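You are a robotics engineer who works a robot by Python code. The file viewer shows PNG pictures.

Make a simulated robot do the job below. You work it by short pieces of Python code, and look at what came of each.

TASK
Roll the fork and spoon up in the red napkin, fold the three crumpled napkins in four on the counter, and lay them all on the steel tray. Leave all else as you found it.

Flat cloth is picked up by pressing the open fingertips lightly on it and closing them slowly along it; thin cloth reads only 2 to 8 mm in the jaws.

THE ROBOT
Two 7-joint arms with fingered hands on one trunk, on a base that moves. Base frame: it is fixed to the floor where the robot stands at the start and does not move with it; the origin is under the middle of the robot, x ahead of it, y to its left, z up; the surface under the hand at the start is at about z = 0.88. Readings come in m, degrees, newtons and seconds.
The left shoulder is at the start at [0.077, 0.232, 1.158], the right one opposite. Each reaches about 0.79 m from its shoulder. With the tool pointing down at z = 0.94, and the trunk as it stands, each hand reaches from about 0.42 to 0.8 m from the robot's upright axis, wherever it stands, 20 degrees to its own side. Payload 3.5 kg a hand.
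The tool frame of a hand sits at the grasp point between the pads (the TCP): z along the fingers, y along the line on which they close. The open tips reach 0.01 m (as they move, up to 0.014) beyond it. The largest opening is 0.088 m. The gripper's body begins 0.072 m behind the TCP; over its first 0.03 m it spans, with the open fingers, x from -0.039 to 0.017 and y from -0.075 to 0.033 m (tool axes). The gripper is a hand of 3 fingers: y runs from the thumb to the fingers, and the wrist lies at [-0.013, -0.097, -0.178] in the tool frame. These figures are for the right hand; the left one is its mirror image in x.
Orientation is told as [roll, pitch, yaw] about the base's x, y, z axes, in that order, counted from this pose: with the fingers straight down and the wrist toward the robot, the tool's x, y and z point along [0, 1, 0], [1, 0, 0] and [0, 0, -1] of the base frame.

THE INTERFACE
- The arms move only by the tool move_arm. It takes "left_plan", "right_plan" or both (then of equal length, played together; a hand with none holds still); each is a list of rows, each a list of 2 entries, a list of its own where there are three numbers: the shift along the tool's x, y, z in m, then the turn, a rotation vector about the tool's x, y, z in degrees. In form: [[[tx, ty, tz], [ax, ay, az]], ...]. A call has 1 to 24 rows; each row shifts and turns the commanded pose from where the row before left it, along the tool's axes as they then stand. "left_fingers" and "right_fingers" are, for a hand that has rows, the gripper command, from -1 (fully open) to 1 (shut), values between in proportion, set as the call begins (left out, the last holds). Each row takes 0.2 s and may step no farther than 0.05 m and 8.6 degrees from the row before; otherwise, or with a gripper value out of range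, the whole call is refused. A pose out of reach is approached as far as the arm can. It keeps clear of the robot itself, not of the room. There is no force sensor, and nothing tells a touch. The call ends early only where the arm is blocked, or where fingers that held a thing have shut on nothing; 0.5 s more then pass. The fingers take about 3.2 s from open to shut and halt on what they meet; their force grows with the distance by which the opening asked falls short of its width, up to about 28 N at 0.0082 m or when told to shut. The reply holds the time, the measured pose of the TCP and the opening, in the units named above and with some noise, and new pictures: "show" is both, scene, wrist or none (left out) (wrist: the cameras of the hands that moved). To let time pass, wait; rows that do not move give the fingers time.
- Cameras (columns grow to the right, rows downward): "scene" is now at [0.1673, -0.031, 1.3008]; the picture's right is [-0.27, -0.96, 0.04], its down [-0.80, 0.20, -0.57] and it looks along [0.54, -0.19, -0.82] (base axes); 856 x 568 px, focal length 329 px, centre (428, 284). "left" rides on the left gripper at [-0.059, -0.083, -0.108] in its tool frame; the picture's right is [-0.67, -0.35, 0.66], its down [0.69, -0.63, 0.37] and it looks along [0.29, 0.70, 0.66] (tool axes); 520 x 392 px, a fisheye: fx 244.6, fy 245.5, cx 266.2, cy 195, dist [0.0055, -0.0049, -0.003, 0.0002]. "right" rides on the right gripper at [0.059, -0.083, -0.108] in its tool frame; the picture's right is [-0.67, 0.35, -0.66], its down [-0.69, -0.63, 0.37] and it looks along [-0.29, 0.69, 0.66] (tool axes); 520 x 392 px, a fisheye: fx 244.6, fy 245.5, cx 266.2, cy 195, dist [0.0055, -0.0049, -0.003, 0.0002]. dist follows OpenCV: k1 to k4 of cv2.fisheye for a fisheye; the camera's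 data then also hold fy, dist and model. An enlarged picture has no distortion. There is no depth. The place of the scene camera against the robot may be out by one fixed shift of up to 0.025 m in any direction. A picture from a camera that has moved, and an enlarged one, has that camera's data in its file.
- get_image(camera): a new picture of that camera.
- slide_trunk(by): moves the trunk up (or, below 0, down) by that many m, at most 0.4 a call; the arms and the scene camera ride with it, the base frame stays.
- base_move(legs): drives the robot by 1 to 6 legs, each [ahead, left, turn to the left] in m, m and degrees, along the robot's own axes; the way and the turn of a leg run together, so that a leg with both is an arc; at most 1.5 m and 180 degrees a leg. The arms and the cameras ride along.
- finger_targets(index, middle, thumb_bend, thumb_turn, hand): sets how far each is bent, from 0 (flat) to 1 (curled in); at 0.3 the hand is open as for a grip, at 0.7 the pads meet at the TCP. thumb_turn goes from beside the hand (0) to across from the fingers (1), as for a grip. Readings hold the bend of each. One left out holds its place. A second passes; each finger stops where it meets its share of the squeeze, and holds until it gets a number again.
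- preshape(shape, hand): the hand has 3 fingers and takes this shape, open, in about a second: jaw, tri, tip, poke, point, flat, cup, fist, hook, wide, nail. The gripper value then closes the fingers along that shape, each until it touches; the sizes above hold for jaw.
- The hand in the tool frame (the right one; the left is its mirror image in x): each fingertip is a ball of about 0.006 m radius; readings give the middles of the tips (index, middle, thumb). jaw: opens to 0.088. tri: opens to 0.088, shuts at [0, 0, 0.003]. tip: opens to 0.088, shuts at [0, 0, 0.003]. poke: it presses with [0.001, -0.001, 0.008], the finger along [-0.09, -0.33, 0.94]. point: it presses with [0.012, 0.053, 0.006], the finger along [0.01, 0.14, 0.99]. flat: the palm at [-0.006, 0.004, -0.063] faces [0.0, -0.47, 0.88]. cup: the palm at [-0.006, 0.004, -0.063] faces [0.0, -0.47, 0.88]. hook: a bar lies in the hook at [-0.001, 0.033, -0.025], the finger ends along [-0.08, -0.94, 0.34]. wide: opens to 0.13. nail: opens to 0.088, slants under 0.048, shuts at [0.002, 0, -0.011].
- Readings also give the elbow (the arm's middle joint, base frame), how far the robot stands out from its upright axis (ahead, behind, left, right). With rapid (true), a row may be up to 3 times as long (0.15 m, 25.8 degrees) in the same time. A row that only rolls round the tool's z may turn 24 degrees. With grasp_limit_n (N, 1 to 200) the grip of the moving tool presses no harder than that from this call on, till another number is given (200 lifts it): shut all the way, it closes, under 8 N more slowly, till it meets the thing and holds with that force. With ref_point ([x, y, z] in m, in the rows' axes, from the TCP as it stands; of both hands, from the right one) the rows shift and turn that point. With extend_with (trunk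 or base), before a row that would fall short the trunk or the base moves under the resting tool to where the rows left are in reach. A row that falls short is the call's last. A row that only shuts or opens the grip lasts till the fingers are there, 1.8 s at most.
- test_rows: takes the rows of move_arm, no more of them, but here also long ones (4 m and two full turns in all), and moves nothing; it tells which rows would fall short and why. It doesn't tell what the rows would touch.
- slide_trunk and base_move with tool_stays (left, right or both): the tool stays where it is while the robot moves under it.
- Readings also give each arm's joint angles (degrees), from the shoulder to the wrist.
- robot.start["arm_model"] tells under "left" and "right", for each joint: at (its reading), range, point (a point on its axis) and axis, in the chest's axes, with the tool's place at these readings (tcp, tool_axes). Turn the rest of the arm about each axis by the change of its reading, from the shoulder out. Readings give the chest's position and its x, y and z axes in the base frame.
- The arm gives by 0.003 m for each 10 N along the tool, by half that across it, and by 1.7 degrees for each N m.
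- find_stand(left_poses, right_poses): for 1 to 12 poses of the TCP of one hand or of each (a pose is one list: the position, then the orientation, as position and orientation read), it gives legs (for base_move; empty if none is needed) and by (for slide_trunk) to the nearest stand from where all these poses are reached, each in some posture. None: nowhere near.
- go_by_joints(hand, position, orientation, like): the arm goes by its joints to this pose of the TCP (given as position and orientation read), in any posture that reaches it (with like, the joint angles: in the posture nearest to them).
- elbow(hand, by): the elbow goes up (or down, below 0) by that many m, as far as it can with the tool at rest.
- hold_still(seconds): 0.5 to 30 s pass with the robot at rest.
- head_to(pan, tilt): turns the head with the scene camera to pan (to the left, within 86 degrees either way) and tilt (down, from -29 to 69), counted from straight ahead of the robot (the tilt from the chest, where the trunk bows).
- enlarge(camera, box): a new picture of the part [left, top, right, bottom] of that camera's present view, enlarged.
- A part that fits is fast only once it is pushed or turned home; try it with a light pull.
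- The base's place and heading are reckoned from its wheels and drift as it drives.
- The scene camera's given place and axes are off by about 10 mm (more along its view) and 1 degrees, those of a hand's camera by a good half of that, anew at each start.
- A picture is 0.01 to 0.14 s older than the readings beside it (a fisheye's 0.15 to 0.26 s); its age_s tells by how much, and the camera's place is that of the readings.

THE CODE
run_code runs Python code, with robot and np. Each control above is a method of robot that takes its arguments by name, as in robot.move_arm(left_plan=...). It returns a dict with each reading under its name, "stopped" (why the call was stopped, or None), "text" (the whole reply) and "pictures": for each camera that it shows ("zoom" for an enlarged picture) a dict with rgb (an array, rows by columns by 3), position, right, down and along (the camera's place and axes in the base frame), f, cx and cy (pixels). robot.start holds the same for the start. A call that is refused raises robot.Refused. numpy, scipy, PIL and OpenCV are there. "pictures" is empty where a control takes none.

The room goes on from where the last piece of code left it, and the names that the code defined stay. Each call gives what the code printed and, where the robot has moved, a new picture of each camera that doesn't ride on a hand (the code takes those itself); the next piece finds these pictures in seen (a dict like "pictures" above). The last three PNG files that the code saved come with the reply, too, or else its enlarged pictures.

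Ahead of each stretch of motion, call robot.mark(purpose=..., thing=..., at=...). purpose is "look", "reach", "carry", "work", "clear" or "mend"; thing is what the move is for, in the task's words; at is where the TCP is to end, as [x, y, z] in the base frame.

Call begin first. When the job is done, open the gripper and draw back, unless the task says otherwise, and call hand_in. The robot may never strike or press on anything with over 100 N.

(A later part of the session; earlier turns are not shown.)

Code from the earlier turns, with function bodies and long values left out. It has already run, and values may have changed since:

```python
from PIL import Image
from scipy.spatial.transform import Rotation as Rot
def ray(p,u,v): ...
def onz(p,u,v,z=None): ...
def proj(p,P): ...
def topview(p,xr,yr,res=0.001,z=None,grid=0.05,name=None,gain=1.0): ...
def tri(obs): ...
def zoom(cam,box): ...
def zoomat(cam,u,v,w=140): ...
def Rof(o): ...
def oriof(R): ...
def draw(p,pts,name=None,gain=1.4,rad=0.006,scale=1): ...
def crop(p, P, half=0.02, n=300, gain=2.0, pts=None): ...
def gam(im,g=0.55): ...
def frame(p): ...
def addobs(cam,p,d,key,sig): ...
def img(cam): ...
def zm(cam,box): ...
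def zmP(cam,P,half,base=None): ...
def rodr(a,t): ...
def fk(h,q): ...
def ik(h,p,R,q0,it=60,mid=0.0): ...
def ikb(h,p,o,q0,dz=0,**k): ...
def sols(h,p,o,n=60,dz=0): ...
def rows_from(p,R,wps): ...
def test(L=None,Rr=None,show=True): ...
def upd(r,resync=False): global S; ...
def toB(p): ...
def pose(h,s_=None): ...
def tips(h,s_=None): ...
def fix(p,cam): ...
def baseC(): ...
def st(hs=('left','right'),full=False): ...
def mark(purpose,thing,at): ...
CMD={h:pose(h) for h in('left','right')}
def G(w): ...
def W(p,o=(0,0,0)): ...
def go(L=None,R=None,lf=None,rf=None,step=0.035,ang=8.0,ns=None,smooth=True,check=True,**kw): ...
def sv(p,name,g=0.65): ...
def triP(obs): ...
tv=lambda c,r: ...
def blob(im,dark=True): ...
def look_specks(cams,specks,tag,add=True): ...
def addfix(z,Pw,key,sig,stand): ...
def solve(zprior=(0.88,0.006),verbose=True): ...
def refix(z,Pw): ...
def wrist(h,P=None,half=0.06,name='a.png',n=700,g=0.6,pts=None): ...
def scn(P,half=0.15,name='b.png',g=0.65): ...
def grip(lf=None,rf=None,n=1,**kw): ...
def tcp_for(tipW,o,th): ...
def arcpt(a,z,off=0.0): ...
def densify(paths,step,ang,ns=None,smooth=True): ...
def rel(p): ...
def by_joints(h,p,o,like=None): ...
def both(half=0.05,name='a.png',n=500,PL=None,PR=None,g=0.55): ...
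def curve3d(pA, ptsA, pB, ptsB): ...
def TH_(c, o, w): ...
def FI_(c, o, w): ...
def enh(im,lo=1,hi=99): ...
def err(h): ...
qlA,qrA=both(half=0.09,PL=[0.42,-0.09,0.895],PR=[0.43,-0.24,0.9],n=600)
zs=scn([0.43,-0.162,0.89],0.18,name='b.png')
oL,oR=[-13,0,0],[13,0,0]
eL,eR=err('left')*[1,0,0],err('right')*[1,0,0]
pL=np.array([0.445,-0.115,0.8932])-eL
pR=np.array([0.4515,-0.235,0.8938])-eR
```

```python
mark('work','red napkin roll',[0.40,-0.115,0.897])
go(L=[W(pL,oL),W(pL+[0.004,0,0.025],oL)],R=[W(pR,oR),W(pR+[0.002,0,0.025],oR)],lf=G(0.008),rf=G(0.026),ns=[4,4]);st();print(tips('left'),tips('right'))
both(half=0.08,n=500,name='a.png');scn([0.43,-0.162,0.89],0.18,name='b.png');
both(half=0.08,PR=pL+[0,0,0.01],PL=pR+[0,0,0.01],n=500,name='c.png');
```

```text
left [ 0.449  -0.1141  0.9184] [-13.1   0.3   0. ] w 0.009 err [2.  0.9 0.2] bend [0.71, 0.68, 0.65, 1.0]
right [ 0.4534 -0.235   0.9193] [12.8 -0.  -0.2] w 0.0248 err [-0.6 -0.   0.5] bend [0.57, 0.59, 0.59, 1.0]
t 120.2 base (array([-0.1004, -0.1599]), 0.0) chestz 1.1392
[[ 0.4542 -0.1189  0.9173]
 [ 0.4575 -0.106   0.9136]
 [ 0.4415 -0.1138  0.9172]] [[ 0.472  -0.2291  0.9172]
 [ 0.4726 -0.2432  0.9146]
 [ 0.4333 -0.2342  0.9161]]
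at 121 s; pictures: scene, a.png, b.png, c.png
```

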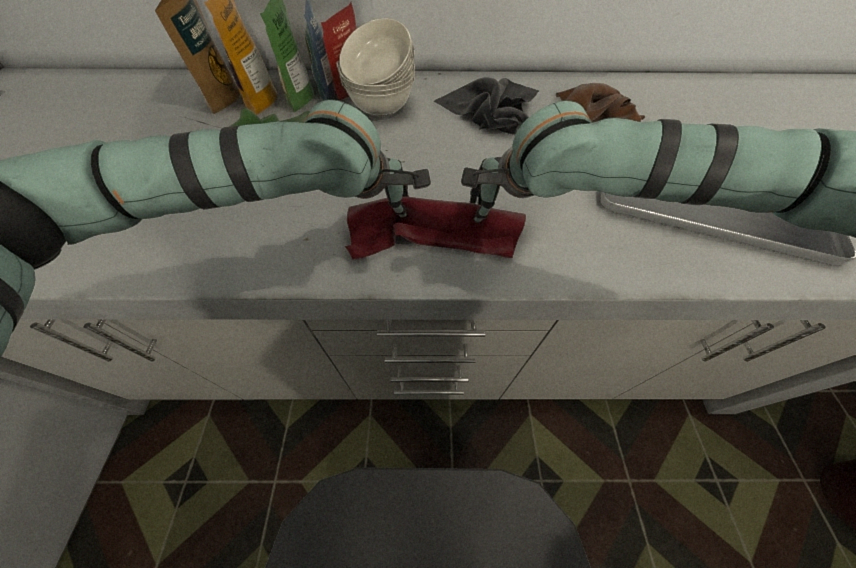

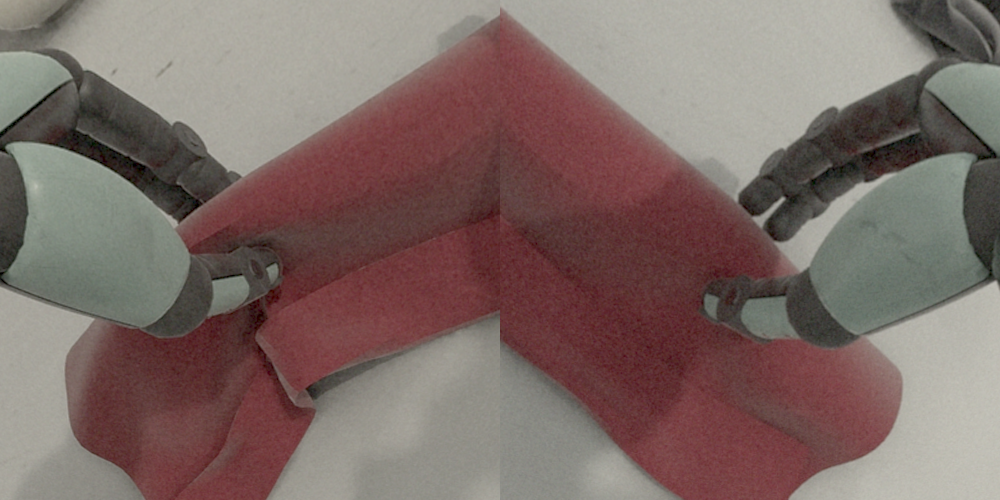

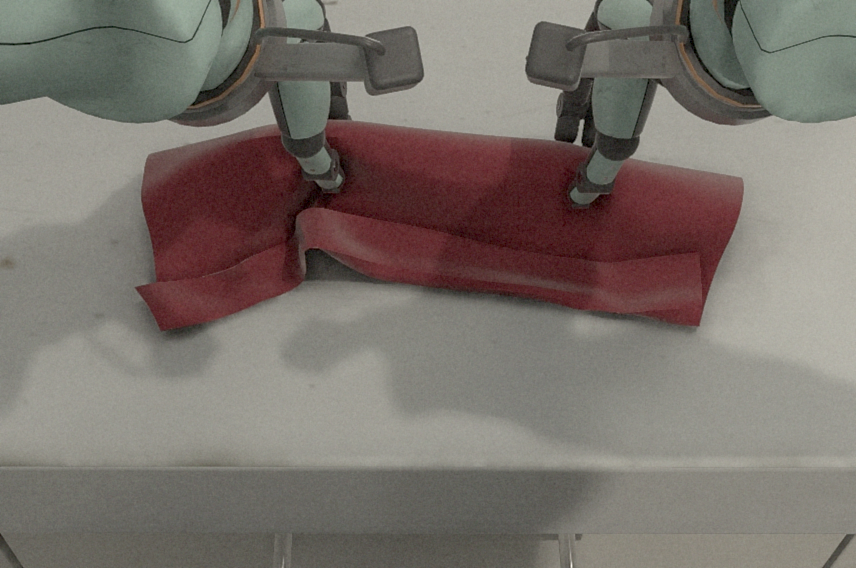

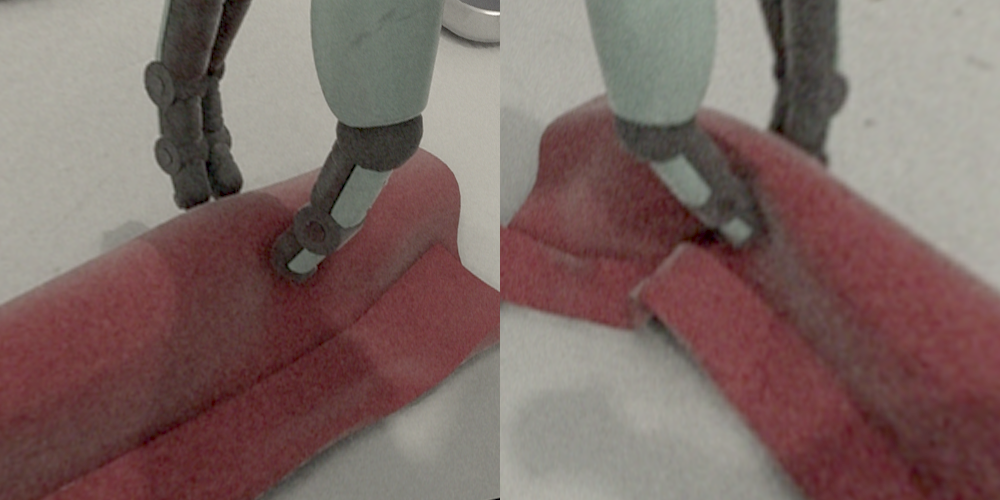

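```python
qlA,qrA=both(half=0.08,n=500,name='x.png');zs=scn([0.43,-0.162,0.89],0.18,name=None);qlC,qrC=both(half=0.08,PR=pL+[0,0,0.01],PL=pR+[0,0,0.01],n=500,name='x.png')
fr=[(340,120),(430,128),(520,138),(600,148),(680,166),(742,178)]
print('front');print(curve3d(qrA,[(20,25),(150,132),(240,212),(385,350)],zs,fr))
print(curve3d(qlC,[(10,300),(100,250),(200,205),(280,180),(425,150)],zs,fr))
hem=[(320,208),(400,222),(480,242),(600,262),(700,252)]
print('hem');print(curve3d(qlC,[(100,470),(250,380),(360,312),(443,246)],zs,hem))
print('crest');print(curve3d(qrA,[(10,355),(90,425),(150,490)],zs,[(380,280),(470,290),(590,312),(698,325)]))
```

```text
front
[[ 0.4579 -0.1485  0.9352  0.    ]
 [ 0.4631 -0.1891  0.9256  0.    ]
 [ 0.4612 -0.2255  0.9223  0.0002]
 [ 0.4735 -0.3198  0.8891  0.    ]]
[[ 0.4569 -0.1645  0.9345  0.    ]
 [ 0.4732 -0.195   0.9156  0.    ]
 [ 0.4728 -0.232   0.9108  0.    ]
 [ 0.4473 -0.2407  0.9326  0.    ]
 [ 0.4035 -0.2276  0.9743  0.    ]]
hem
[[ 0.4286 -0.1617  0.8962  0.0002]
 [ 0.4253 -0.2102  0.8858  0.0002]
 [ 0.4185 -0.2544  0.8865  0.    ]
 [ 0.4123 -0.288   0.8996  0.    ]]
crest
[[ 0.3985 -0.1933  0.8837  0.0002]
 [ 0.3923 -0.2241  0.8829  0.    ]
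 [ 0.3836 -0.2482  0.8879  0.    ]]
at 121 s; pictures: x.png
```

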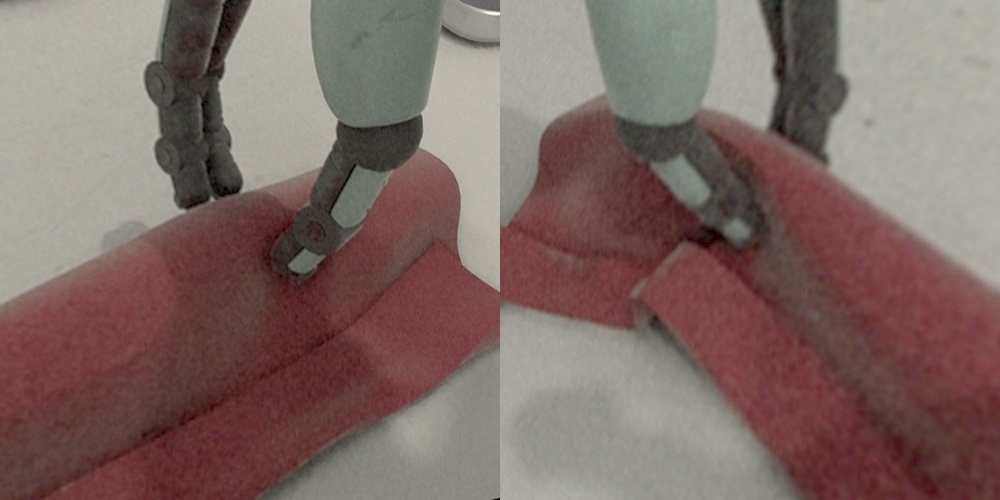

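```python
mark('mend','red napkin roll',[0.453,-0.232,0.894])
pR=np.array([0.4535,-0.232,0.8935])
go(L=[W(pL+[0.004,0,0.02],oL),W(pL+[0.002,0,0.002],oL)],R=[W(pR+[0.006,0,0.024],oR),W(pR,oR)],rf=G(0.054),ns=[5,4]);st();print(tips('right'))
go(L=[W(pL+[0.002,0,0.002],oL)],R=[W(pR-[0.002,0,0],oR)],lf=1,rf=1,ns=[12],grasp_limit_n=8);st();print(tips('left'),tips('right'))
both(half=0.08,n=500,name='a.png');scn([0.43,-0.162,0.89],0.18,name='b.png');
both(half=0.08,PR=pL+[0,0,0.01],PL=pR+[0,0,0.01],n=500,name='c.png');
```

```text
left [ 0.4466 -0.1139  0.8976] [-13.1   0.2   0. ] w 0.0016 err [1.5 1.1 2.4] bend [0.7, 0.7, 0.68, 1.0]
right [ 0.4531 -0.232   0.8935] [12.8 -0.  -0.2] w 0.0528 err [-0.4 -0.   0. ] bend [0.46, 0.46, 0.46, 1.0]
t 122.8 base (array([-0.1004, -0.1599]), 0.0) chestz 1.1394
[[ 0.4861 -0.2262  0.8918]
 [ 0.4862 -0.2409  0.8886]
 [ 0.4195 -0.2309  0.8915]]
left [ 0.4454 -0.1137  0.9004] [-13.2   0.3  -0.1] w 0.0006 err [0.4 1.3 5.2] bend [0.7, 0.71, 0.68, 1.0]
right [ 0.4506 -0.2315  0.8947] [12.8  0.2 -0.3] w 0.0068 err [-0.9  0.5  1.2] bend [0.68, 0.71, 0.55, 0.99]
t 128.0 base (array([-0.1004, -0.1599]), 0.0) chestz 1.1394
[[ 0.4493 -0.1191  0.8988]
 [ 0.4505 -0.1061  0.8945]
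 [ 0.4366 -0.1135  0.8979]] [[ 0.4543 -0.2247  0.8925]
 [ 0.4504 -0.2389  0.8878]
 [ 0.4243 -0.229   0.8923]]
at 130 s; pictures: scene, a.png, b.png, c.png
```

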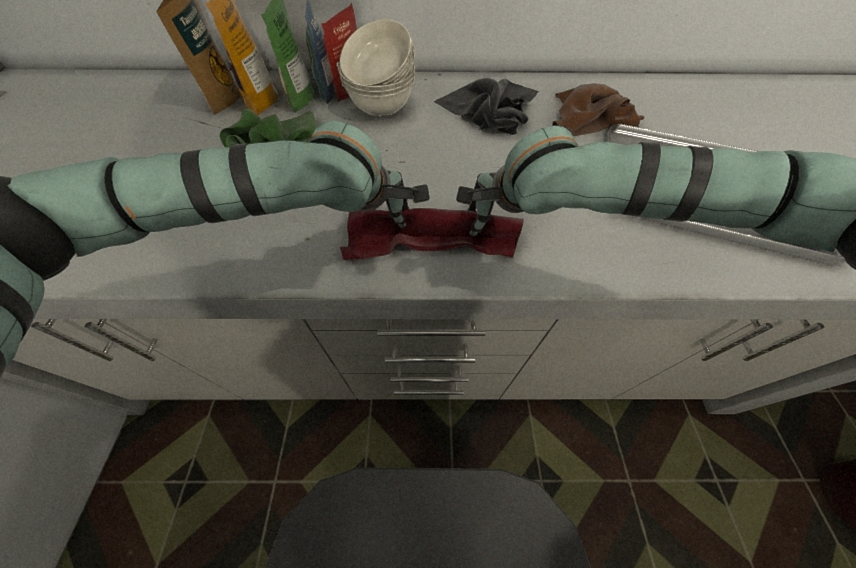

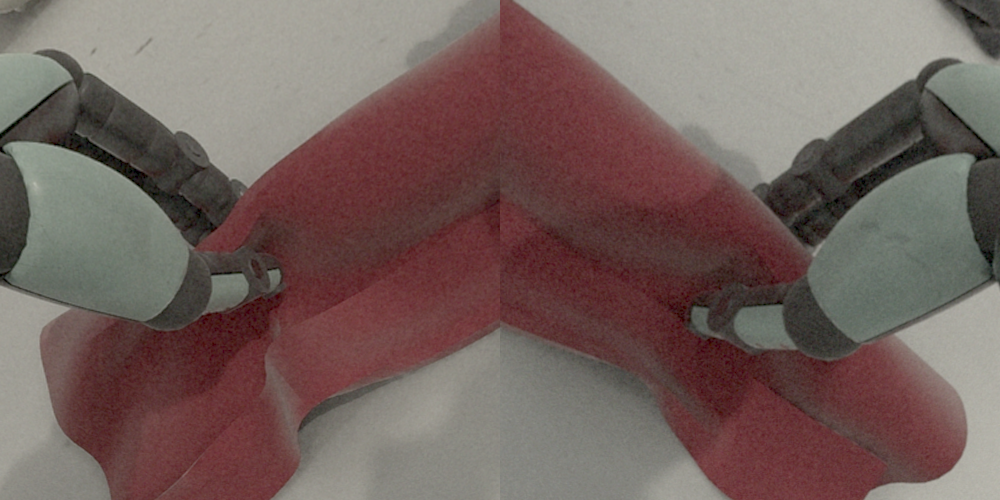

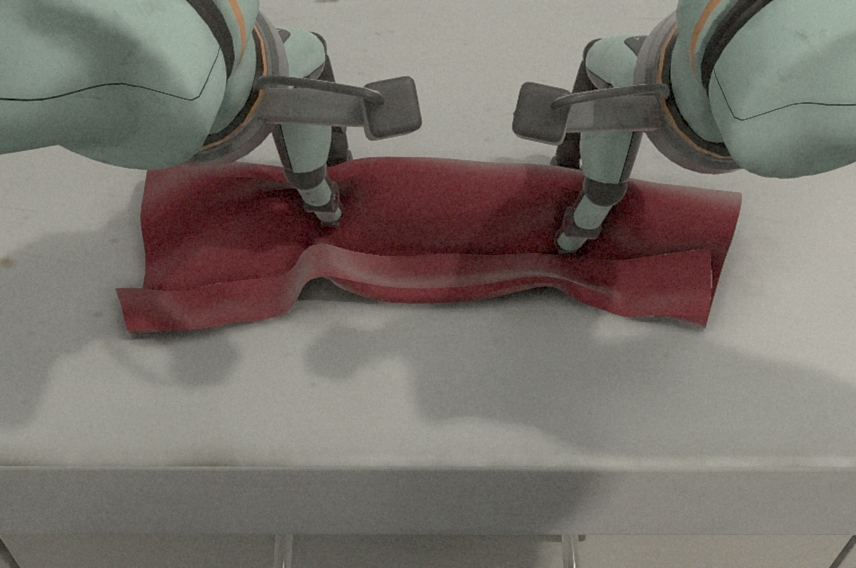

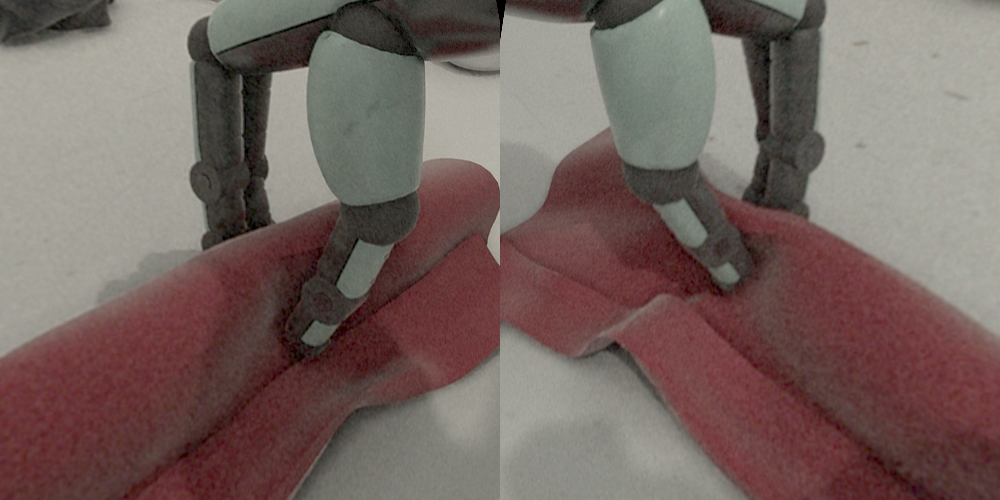

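```python
mark('work','red napkin roll',[0.40,-0.115,0.90])
go(L=[W(pL+[0.004,0,0.038],oL)],R=[W(pR+[0.002,0,0.032],oR)],ns=[5]);st();print(tips('left'),tips('right'))
both(half=0.08,n=500,name='a.png');scn([0.43,-0.162,0.90],0.18,name='b.png');
both(half=0.08,PR=pL+[0,0,0.02],PL=pR+[0,0,0.02],n=500,name='c.png');
```

```text
left [ 0.4492 -0.1148  0.9309] [-13.1   0.3   0. ] w 0.0002 err [ 2.1  0.2 -0.3] bend [0.7, 0.7, 0.69, 1.0]
right [ 0.4547 -0.2322  0.9255] [12.8 -0.  -0.2] w 0.0042 err [-0.8 -0.2  0. ] bend [0.71, 0.71, 0.58, 1.0]
t 132.0 base (array([-0.1004, -0.1599]), 0.0) chestz 1.1387
[[ 0.4531 -0.1202  0.9293]
 [ 0.4542 -0.1072  0.925 ]
 [ 0.4403 -0.1146  0.9284]] [[ 0.4554 -0.2279  0.9229]
 [ 0.4551 -0.241   0.9201]
 [ 0.4308 -0.2325  0.9234]]
at 132 s; pictures: scene, a.png, b.png, c.png
```

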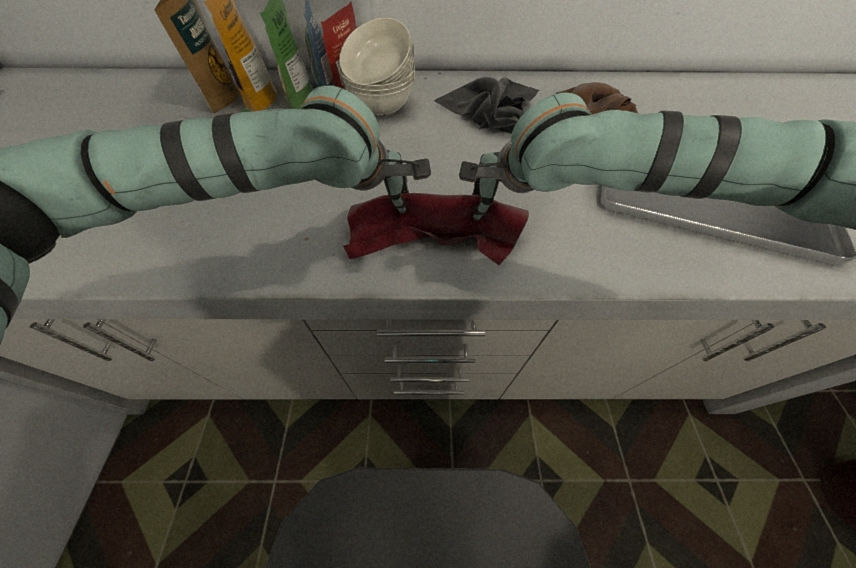

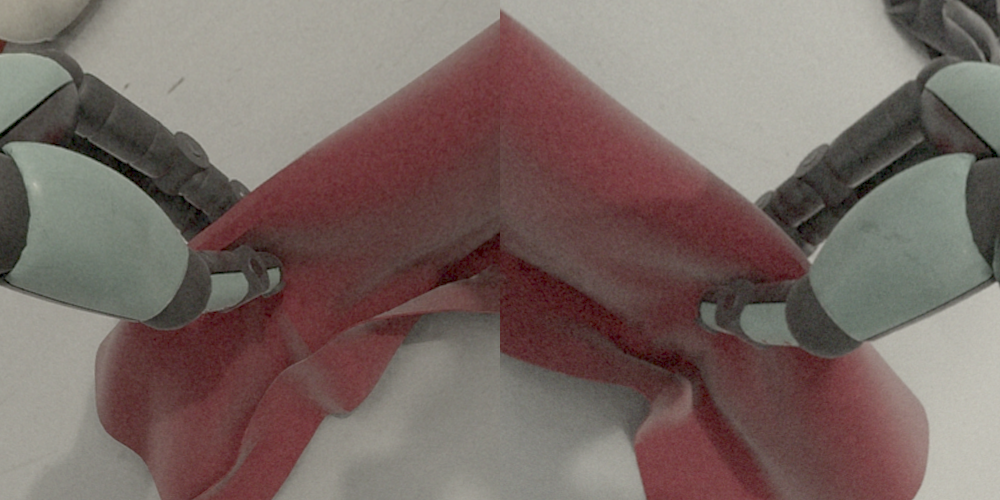

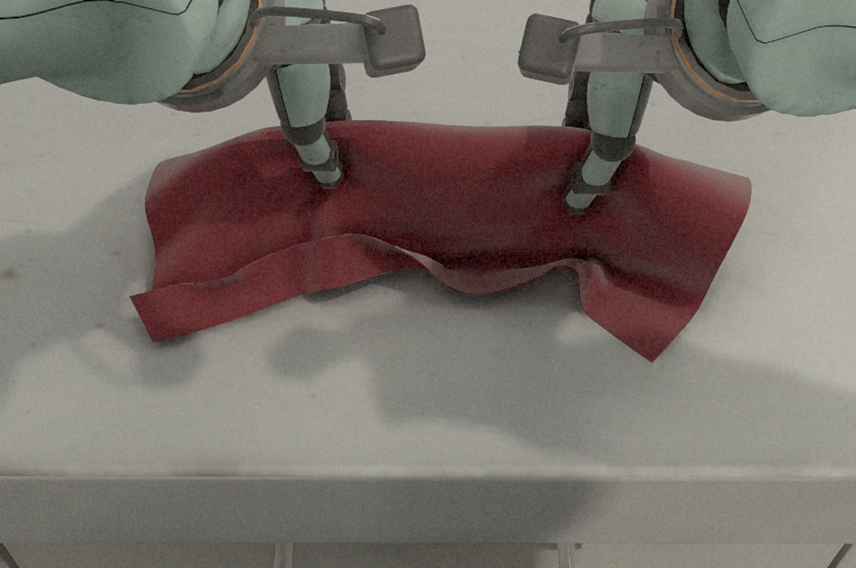

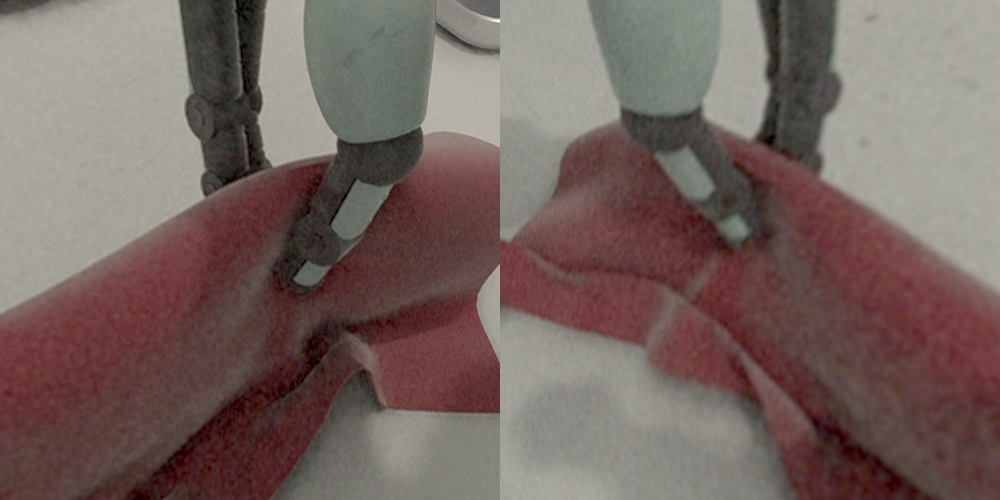

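```python
go(L=[W(pL+[0.018,0,0.088],oL)],R=[W(pR+[0.014,0,0.084],oR)],ns=[6]);st();print(tips('left'),tips('right'))
qlA,qrA=both(half=0.10,n=600,name='a.png',PL=pL+[0.015,0.02,0.06],PR=pR+[0.01,-0.01,0.06]);zs=scn([0.45,-0.162,0.94],0.18,name='b.png');
```

```text
left [ 0.4629 -0.1146  0.9813] [-13.1   0.4  -0. ] w 0.0002 err [1.9 0.4 0.1] bend [0.7, 0.7, 0.69, 1.0]
right [ 0.4666 -0.2326  0.9767] [12.8 -0.  -0.2] w 0.0042 err [-0.9 -0.6 -0.8] bend [0.71, 0.71, 0.57, 1.0]
t 133.6 base (array([-0.1004, -0.1599]), 0.0) chestz 1.1387
[[ 0.4668 -0.12    0.9797]
 [ 0.468  -0.1069  0.9754]
 [ 0.4541 -0.1144  0.9788]] [[ 0.4673 -0.2284  0.9741]
 [ 0.467  -0.2415  0.9713]
 [ 0.4427 -0.233   0.9746]]
at 134 s; pictures: scene, a.png, b.png
```

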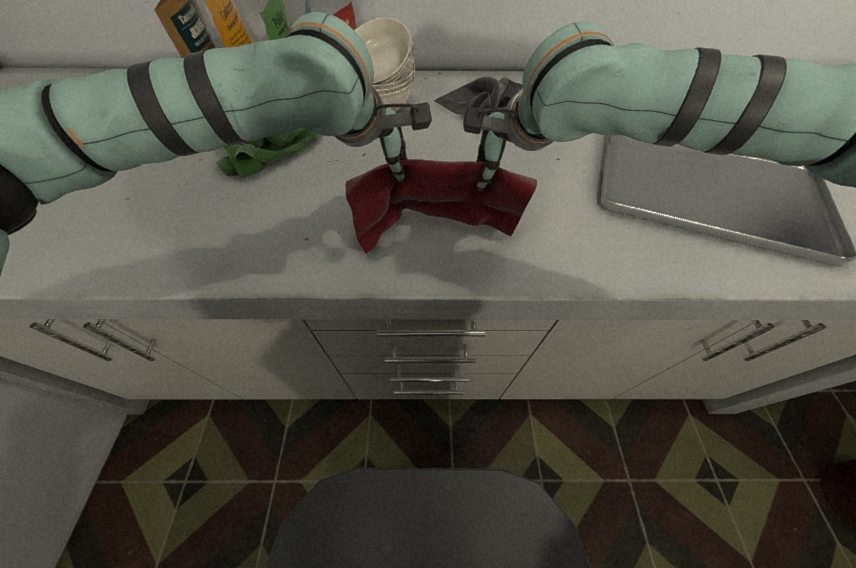

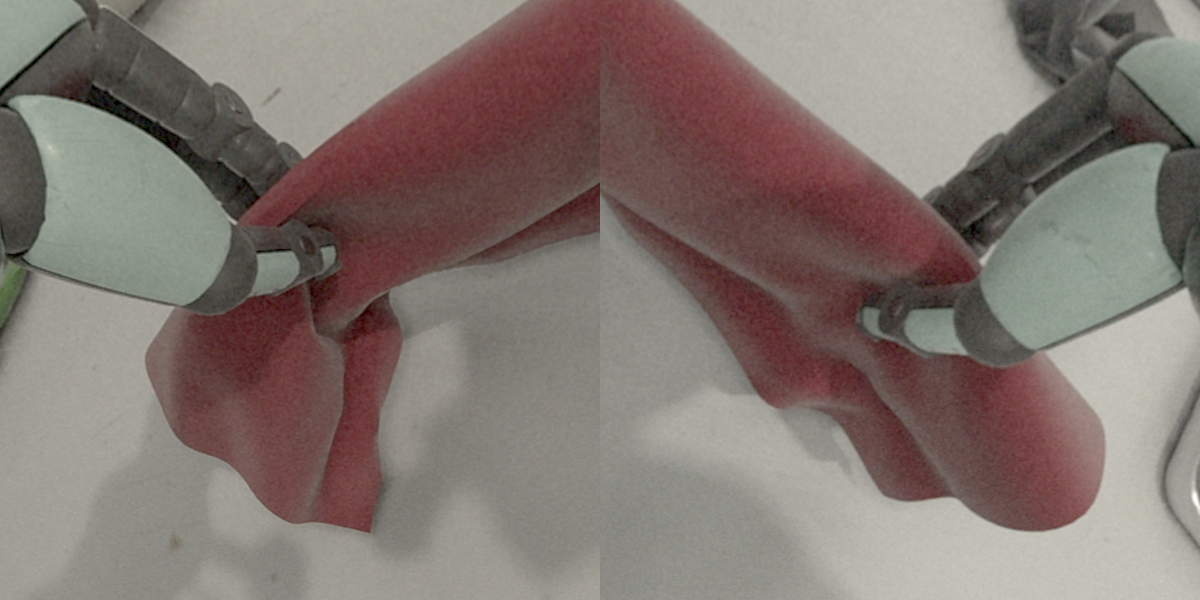

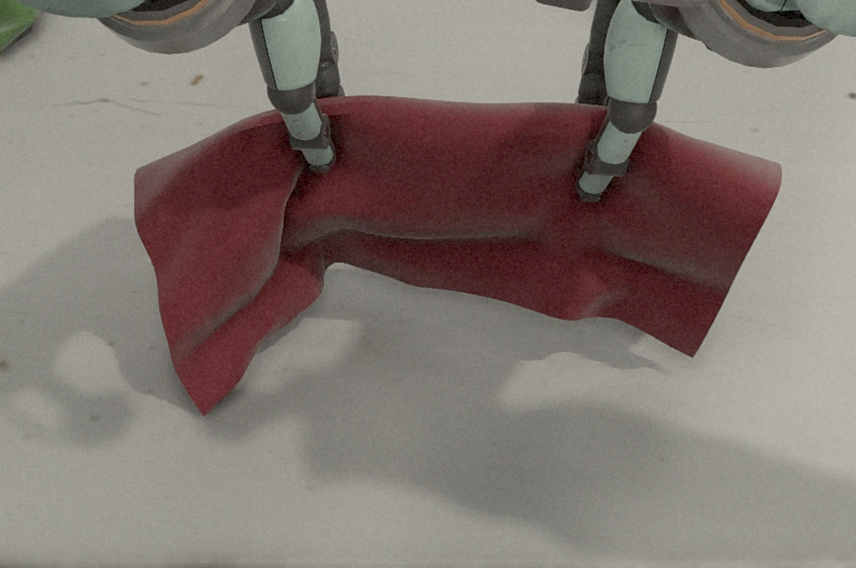

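```python
L=[W([u,-0.1135,z],oL) for u,z in[(0.452,0.955),(0.425,0.932),(0.398,0.915),(0.376,0.904)]]
R=[W([u,-0.2330,z],oR) for u,z in[(0.459,0.951),(0.432,0.928),(0.406,0.911),(0.385,0.900)]]
go(L=L,R=R,ns=[3,3,3,3]);st()
qlA,qrA=both(half=0.09,n=600,name='a.png');zs=scn([0.39,-0.162,0.9],0.18,name='b.png');
```

```text
left [ 0.3776 -0.1129  0.9048] [-13.1   0.3   0. ] w 0.0002 err [1.6 0.6 0.8] bend [0.7, 0.7, 0.69, 1.0]
right [ 0.3847 -0.2336  0.9007] [12.8  0.  -0.3] w 0.0034 err [-0.3 -0.6  0.7] bend [0.7, 0.71, 0.55, 1.0]
t 137.3 base (array([-0.1004, -0.1599]), 0.0) chestz 1.1393
at 138 s; pictures: scene, a.png, b.png
```

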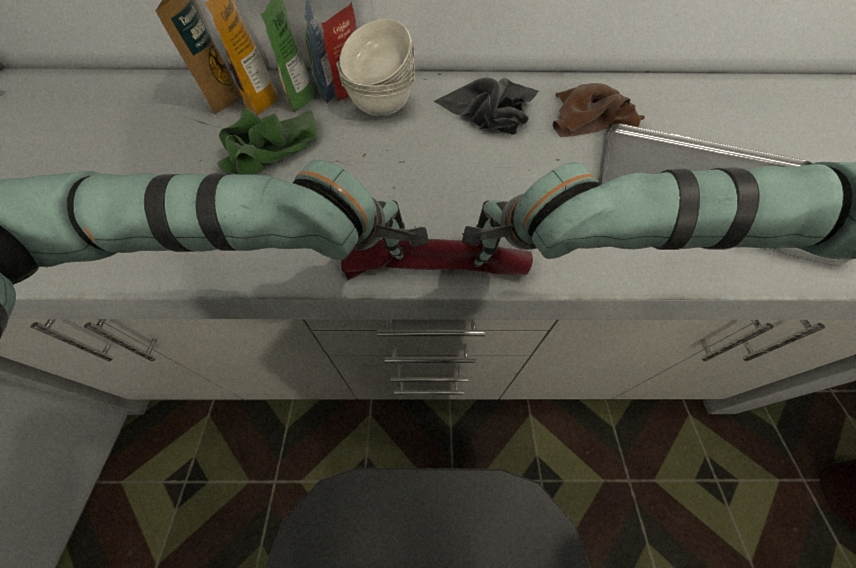

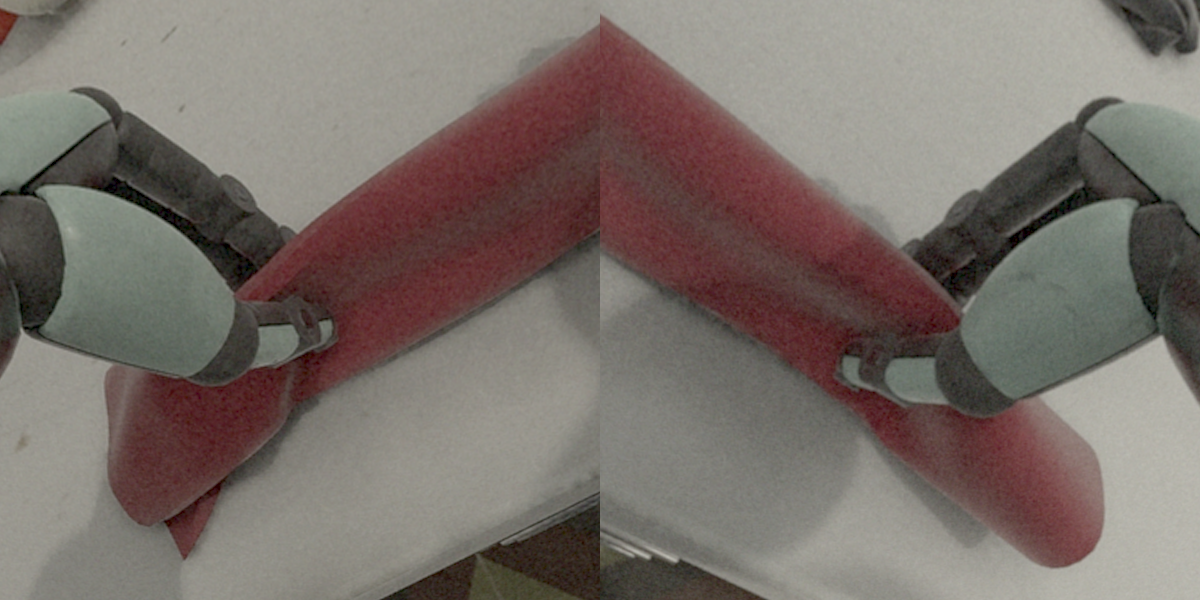

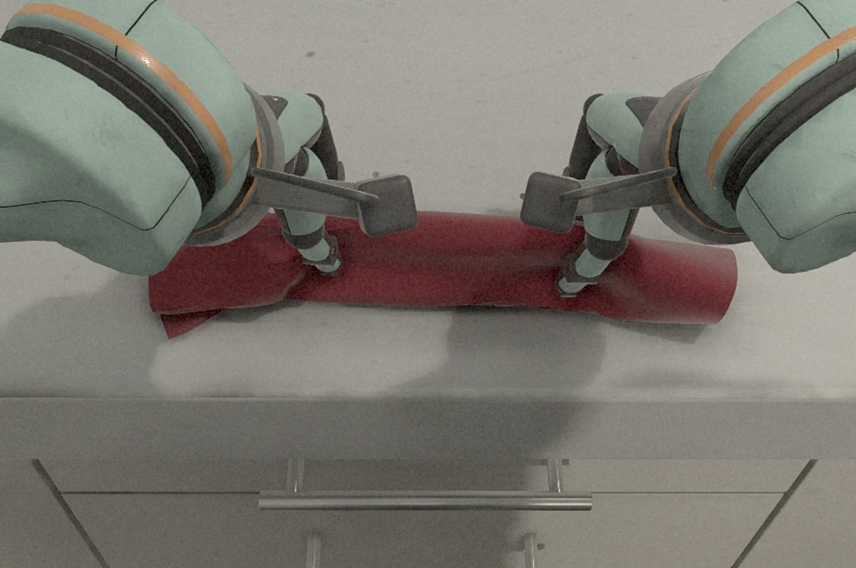

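```python
mark('clear','red napkin roll',[0.39,-0.10,0.97])
go(L=[W([0.374,-0.1135,0.904],oL),W([0.374,-0.105,0.955],[-8,0,0])],R=[W([0.378,-0.233,0.901],oR),W([0.378,-0.245,0.955],[8,0,0])],lf=G(0.055),rf=G(0.058),ns=[10,3],grasp_limit_n=12);st()
qlA,qrA=both(half=0.10,n=600,name='a.png',PL=[0.38,-0.08,0.9],PR=[0.38,-0.25,0.9]);zs=scn([0.39,-0.162,0.9],0.18,name='b.png');
topview(zs,(0.30,0.48),(-0.35,0.03),0.0004,name='c.png',gain=1.7,z=0.895,grid=0.02);
```

```text
left [ 0.3756 -0.1043  0.9554] [-8.2  0.4  0. ] w 0.0528 err [1.6 0.7 0.4] bend [0.45, 0.45, 0.48, 1.0]
right [ 0.3773 -0.2448  0.9535] [7.9 0.3 0.2] w 0.0588 err [-0.7  0.2 -1.5] bend [0.44, 0.44, 0.43, 0.99]
t 140.8 base (array([-0.1004, -0.1599]), 0.0) chestz 1.1392
at 141 s; pictures: scene, a.png, b.png, c.png
```

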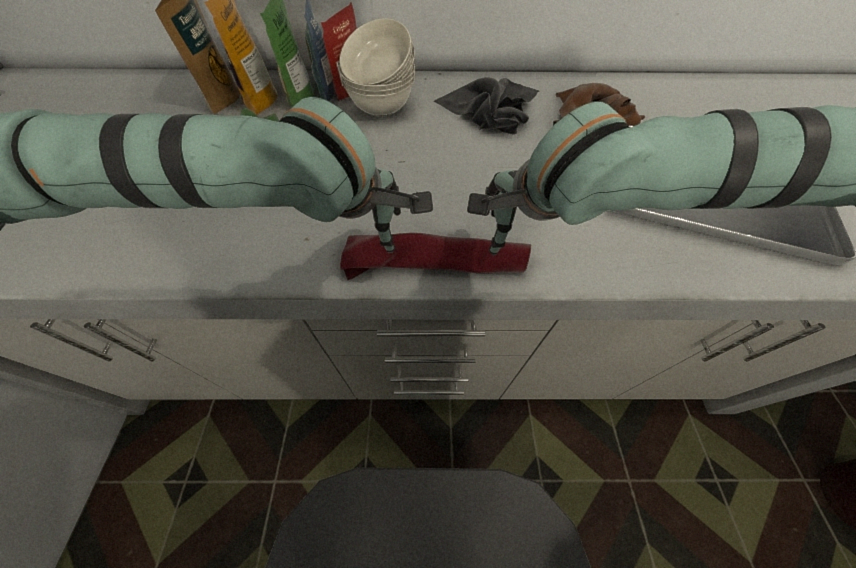

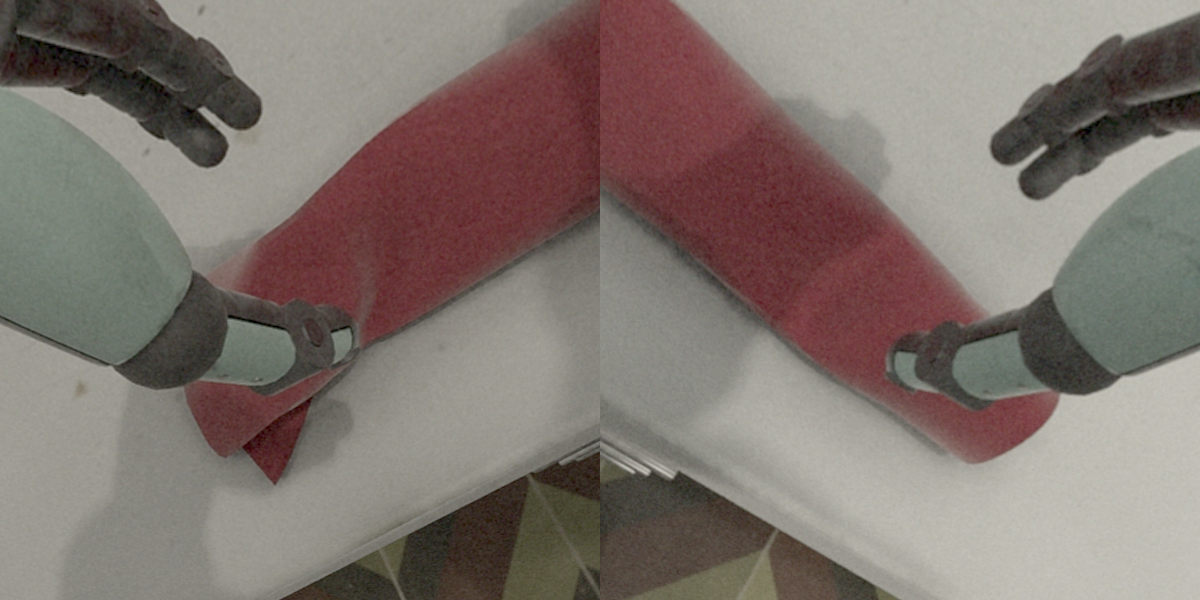

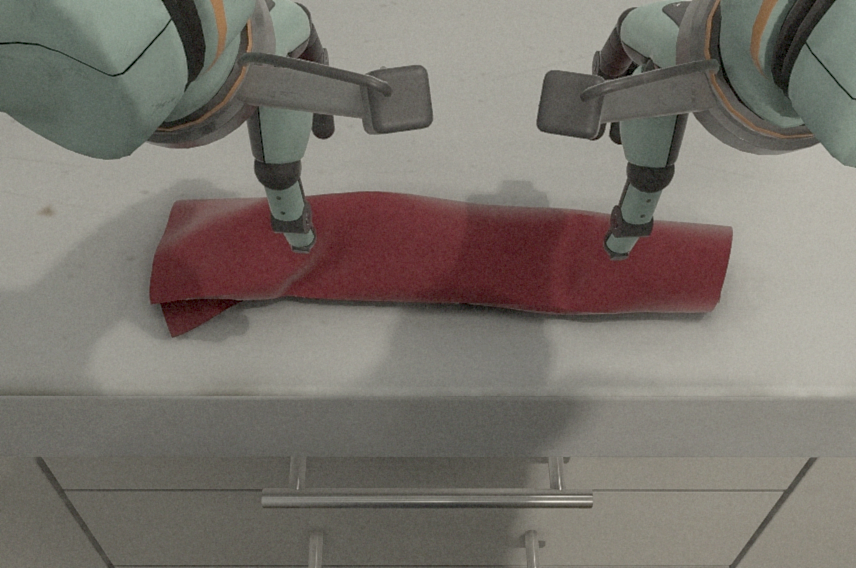

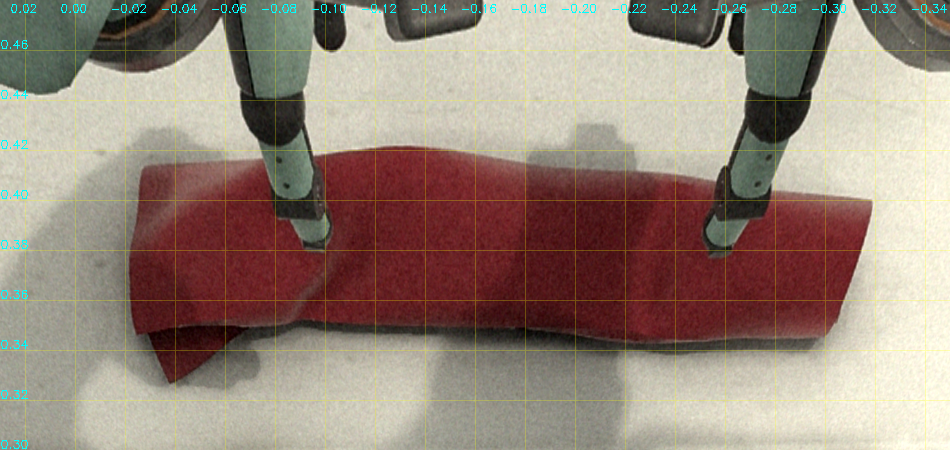

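```python
def base_to(u,v,hd=0.0,**kw):
    b,h0=baseC();d=Rot.from_euler('z',-h0,degrees=True).apply([u-b[0],v-b[1],0]);dt=hd-h0
    if abs(dt)>2:  # arc correction
        a=np.radians(dt);d=Rot.from_euler('z',-a/2).apply(d)*(a/2)/np.sin(a/2)
    old={h:pose(h) for h in CMD}
    r=upd(robot.base_move(legs=[[float(d[0]),float(d[1]),float(dt)]],**kw))
    for h in CMD: CMD[h]=pose(h)
    return r
mark('reach','green napkin',[0.62,0.22,0.93])
base_to(-0.05,0.17)
b,_=baseC()
go(L=[W([0.52,b[1]+0.17,1.0],[0,0,-10])],R=[W([0.52,b[1]-0.19,1.0],[0,0,10])],lf=G(0.04),rf=G(0.04));st()
ps=img('scene');zs=scn([0.67,0.19,0.9],0.13,name='b.png',g=0.55)
qlA,qrA=both(half=0.13,n=700,name='a.png',PL=[0.67,0.19,0.9],PR=[0.67,0.19,0.9])
Image.fromarray(gam(np.hstack([img('left')['rgb'],img('right')['rgb']]))).save('c.png')
```

```text
left [0.5202 0.3446 0.9996] [-0.3 -0.2 -9.8] w 0.0404 err [ 0.2  2.4 -0.4] bend [0.52, 0.52, 0.5, 1.0]
right [ 0.5206 -0.016   1.0003] [0.1 0.  9.8] w 0.0398 err [0.6 1.9 0.3] bend [0.52, 0.52, 0.52, 1.0]
t 144.7 base (array([-0.0513,  0.1722]), -0.29999999999999893) chestz 1.1392
at 145 s; pictures: scene, b.png, a.png, c.png
```

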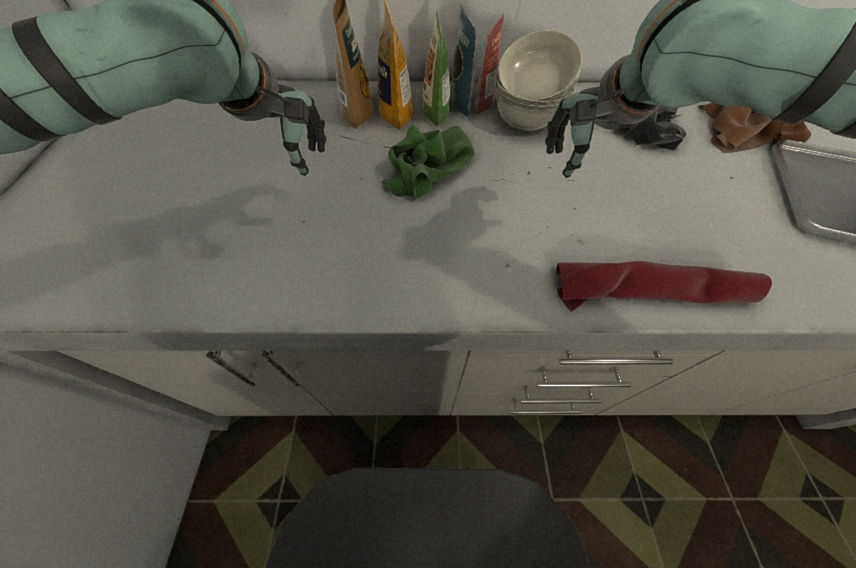

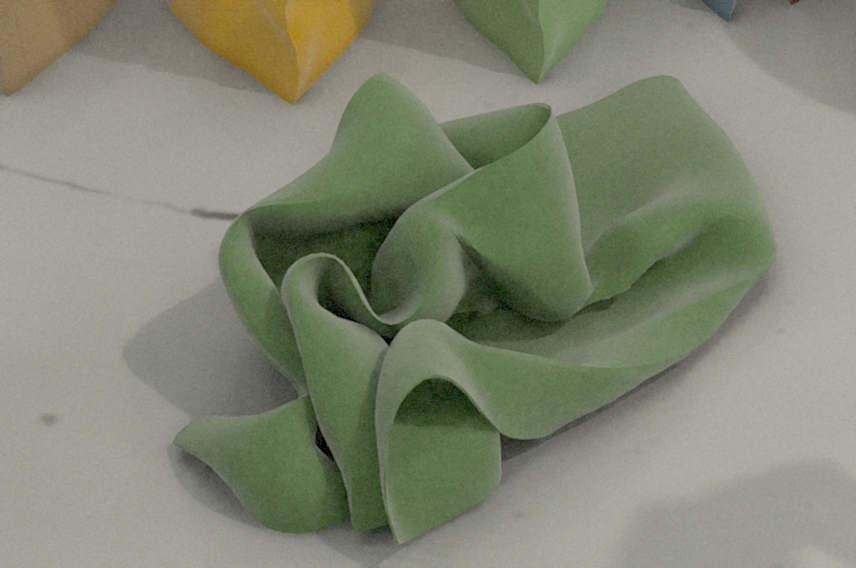

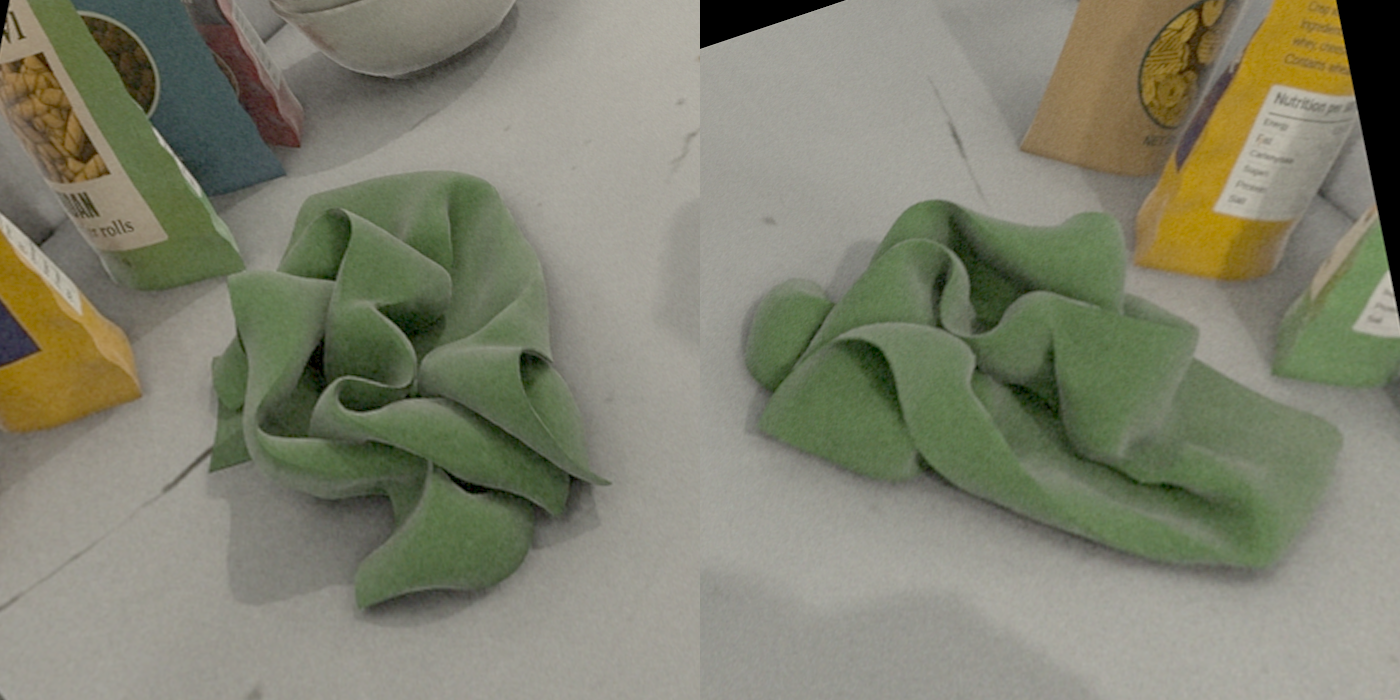

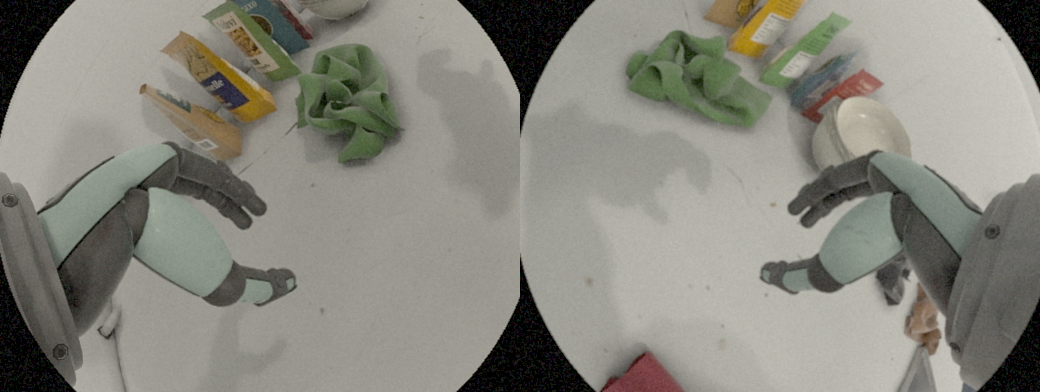

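```python
for n,a in [('A',[(zs,400,543),(qlA,610,483),(qrA,62,428)]),('A2',[(zs,354,528),(qlA,560,516)]),('tipL',[(zs,175,440),(qlA,362,606)]),('looptop',[(zs,432,378),(qlA,528,350),(qrA,165,338)]),('back',[(zs,380,74),(qlA,232,276)]),('l2',[(zs,545,105),(qlA,338,210),(qrA,497,327)])]: print(n,*tri(a))
print(onz(qlA,210,470,0.883))
A=tri([(zs,400,543),(qlA,610,483),(qrA,62,428)])[0]
q1,q2=both(half=0.06,n=700,name='a.png',PL=A+[0.03,0,0.01],PR=A+[0.03,0,0.01],g=0.5);z1=scn(A+[0.03,0,0.01],0.06,name='b.png',g=0.5)
```

```text
A [0.5566 0.1967 0.8914] [0.0002 0.0004 0.0005]
A2 [0.5664 0.2101 0.8871] [0.0006 0.0006]
tipL [0.603  0.2632 0.8869] [0.0003 0.0003]
looptop [0.5761 0.188  0.9313] [0.0004 0.0002 0.0003]
back [0.688  0.2046 0.9478] [0.0003 0.0003]
l2 [0.6903 0.1551 0.9367] [0.0019 0.0029 0.0021]
[0.7051 0.2518 0.883 ]
at 145 s; pictures: a.png, b.png
```

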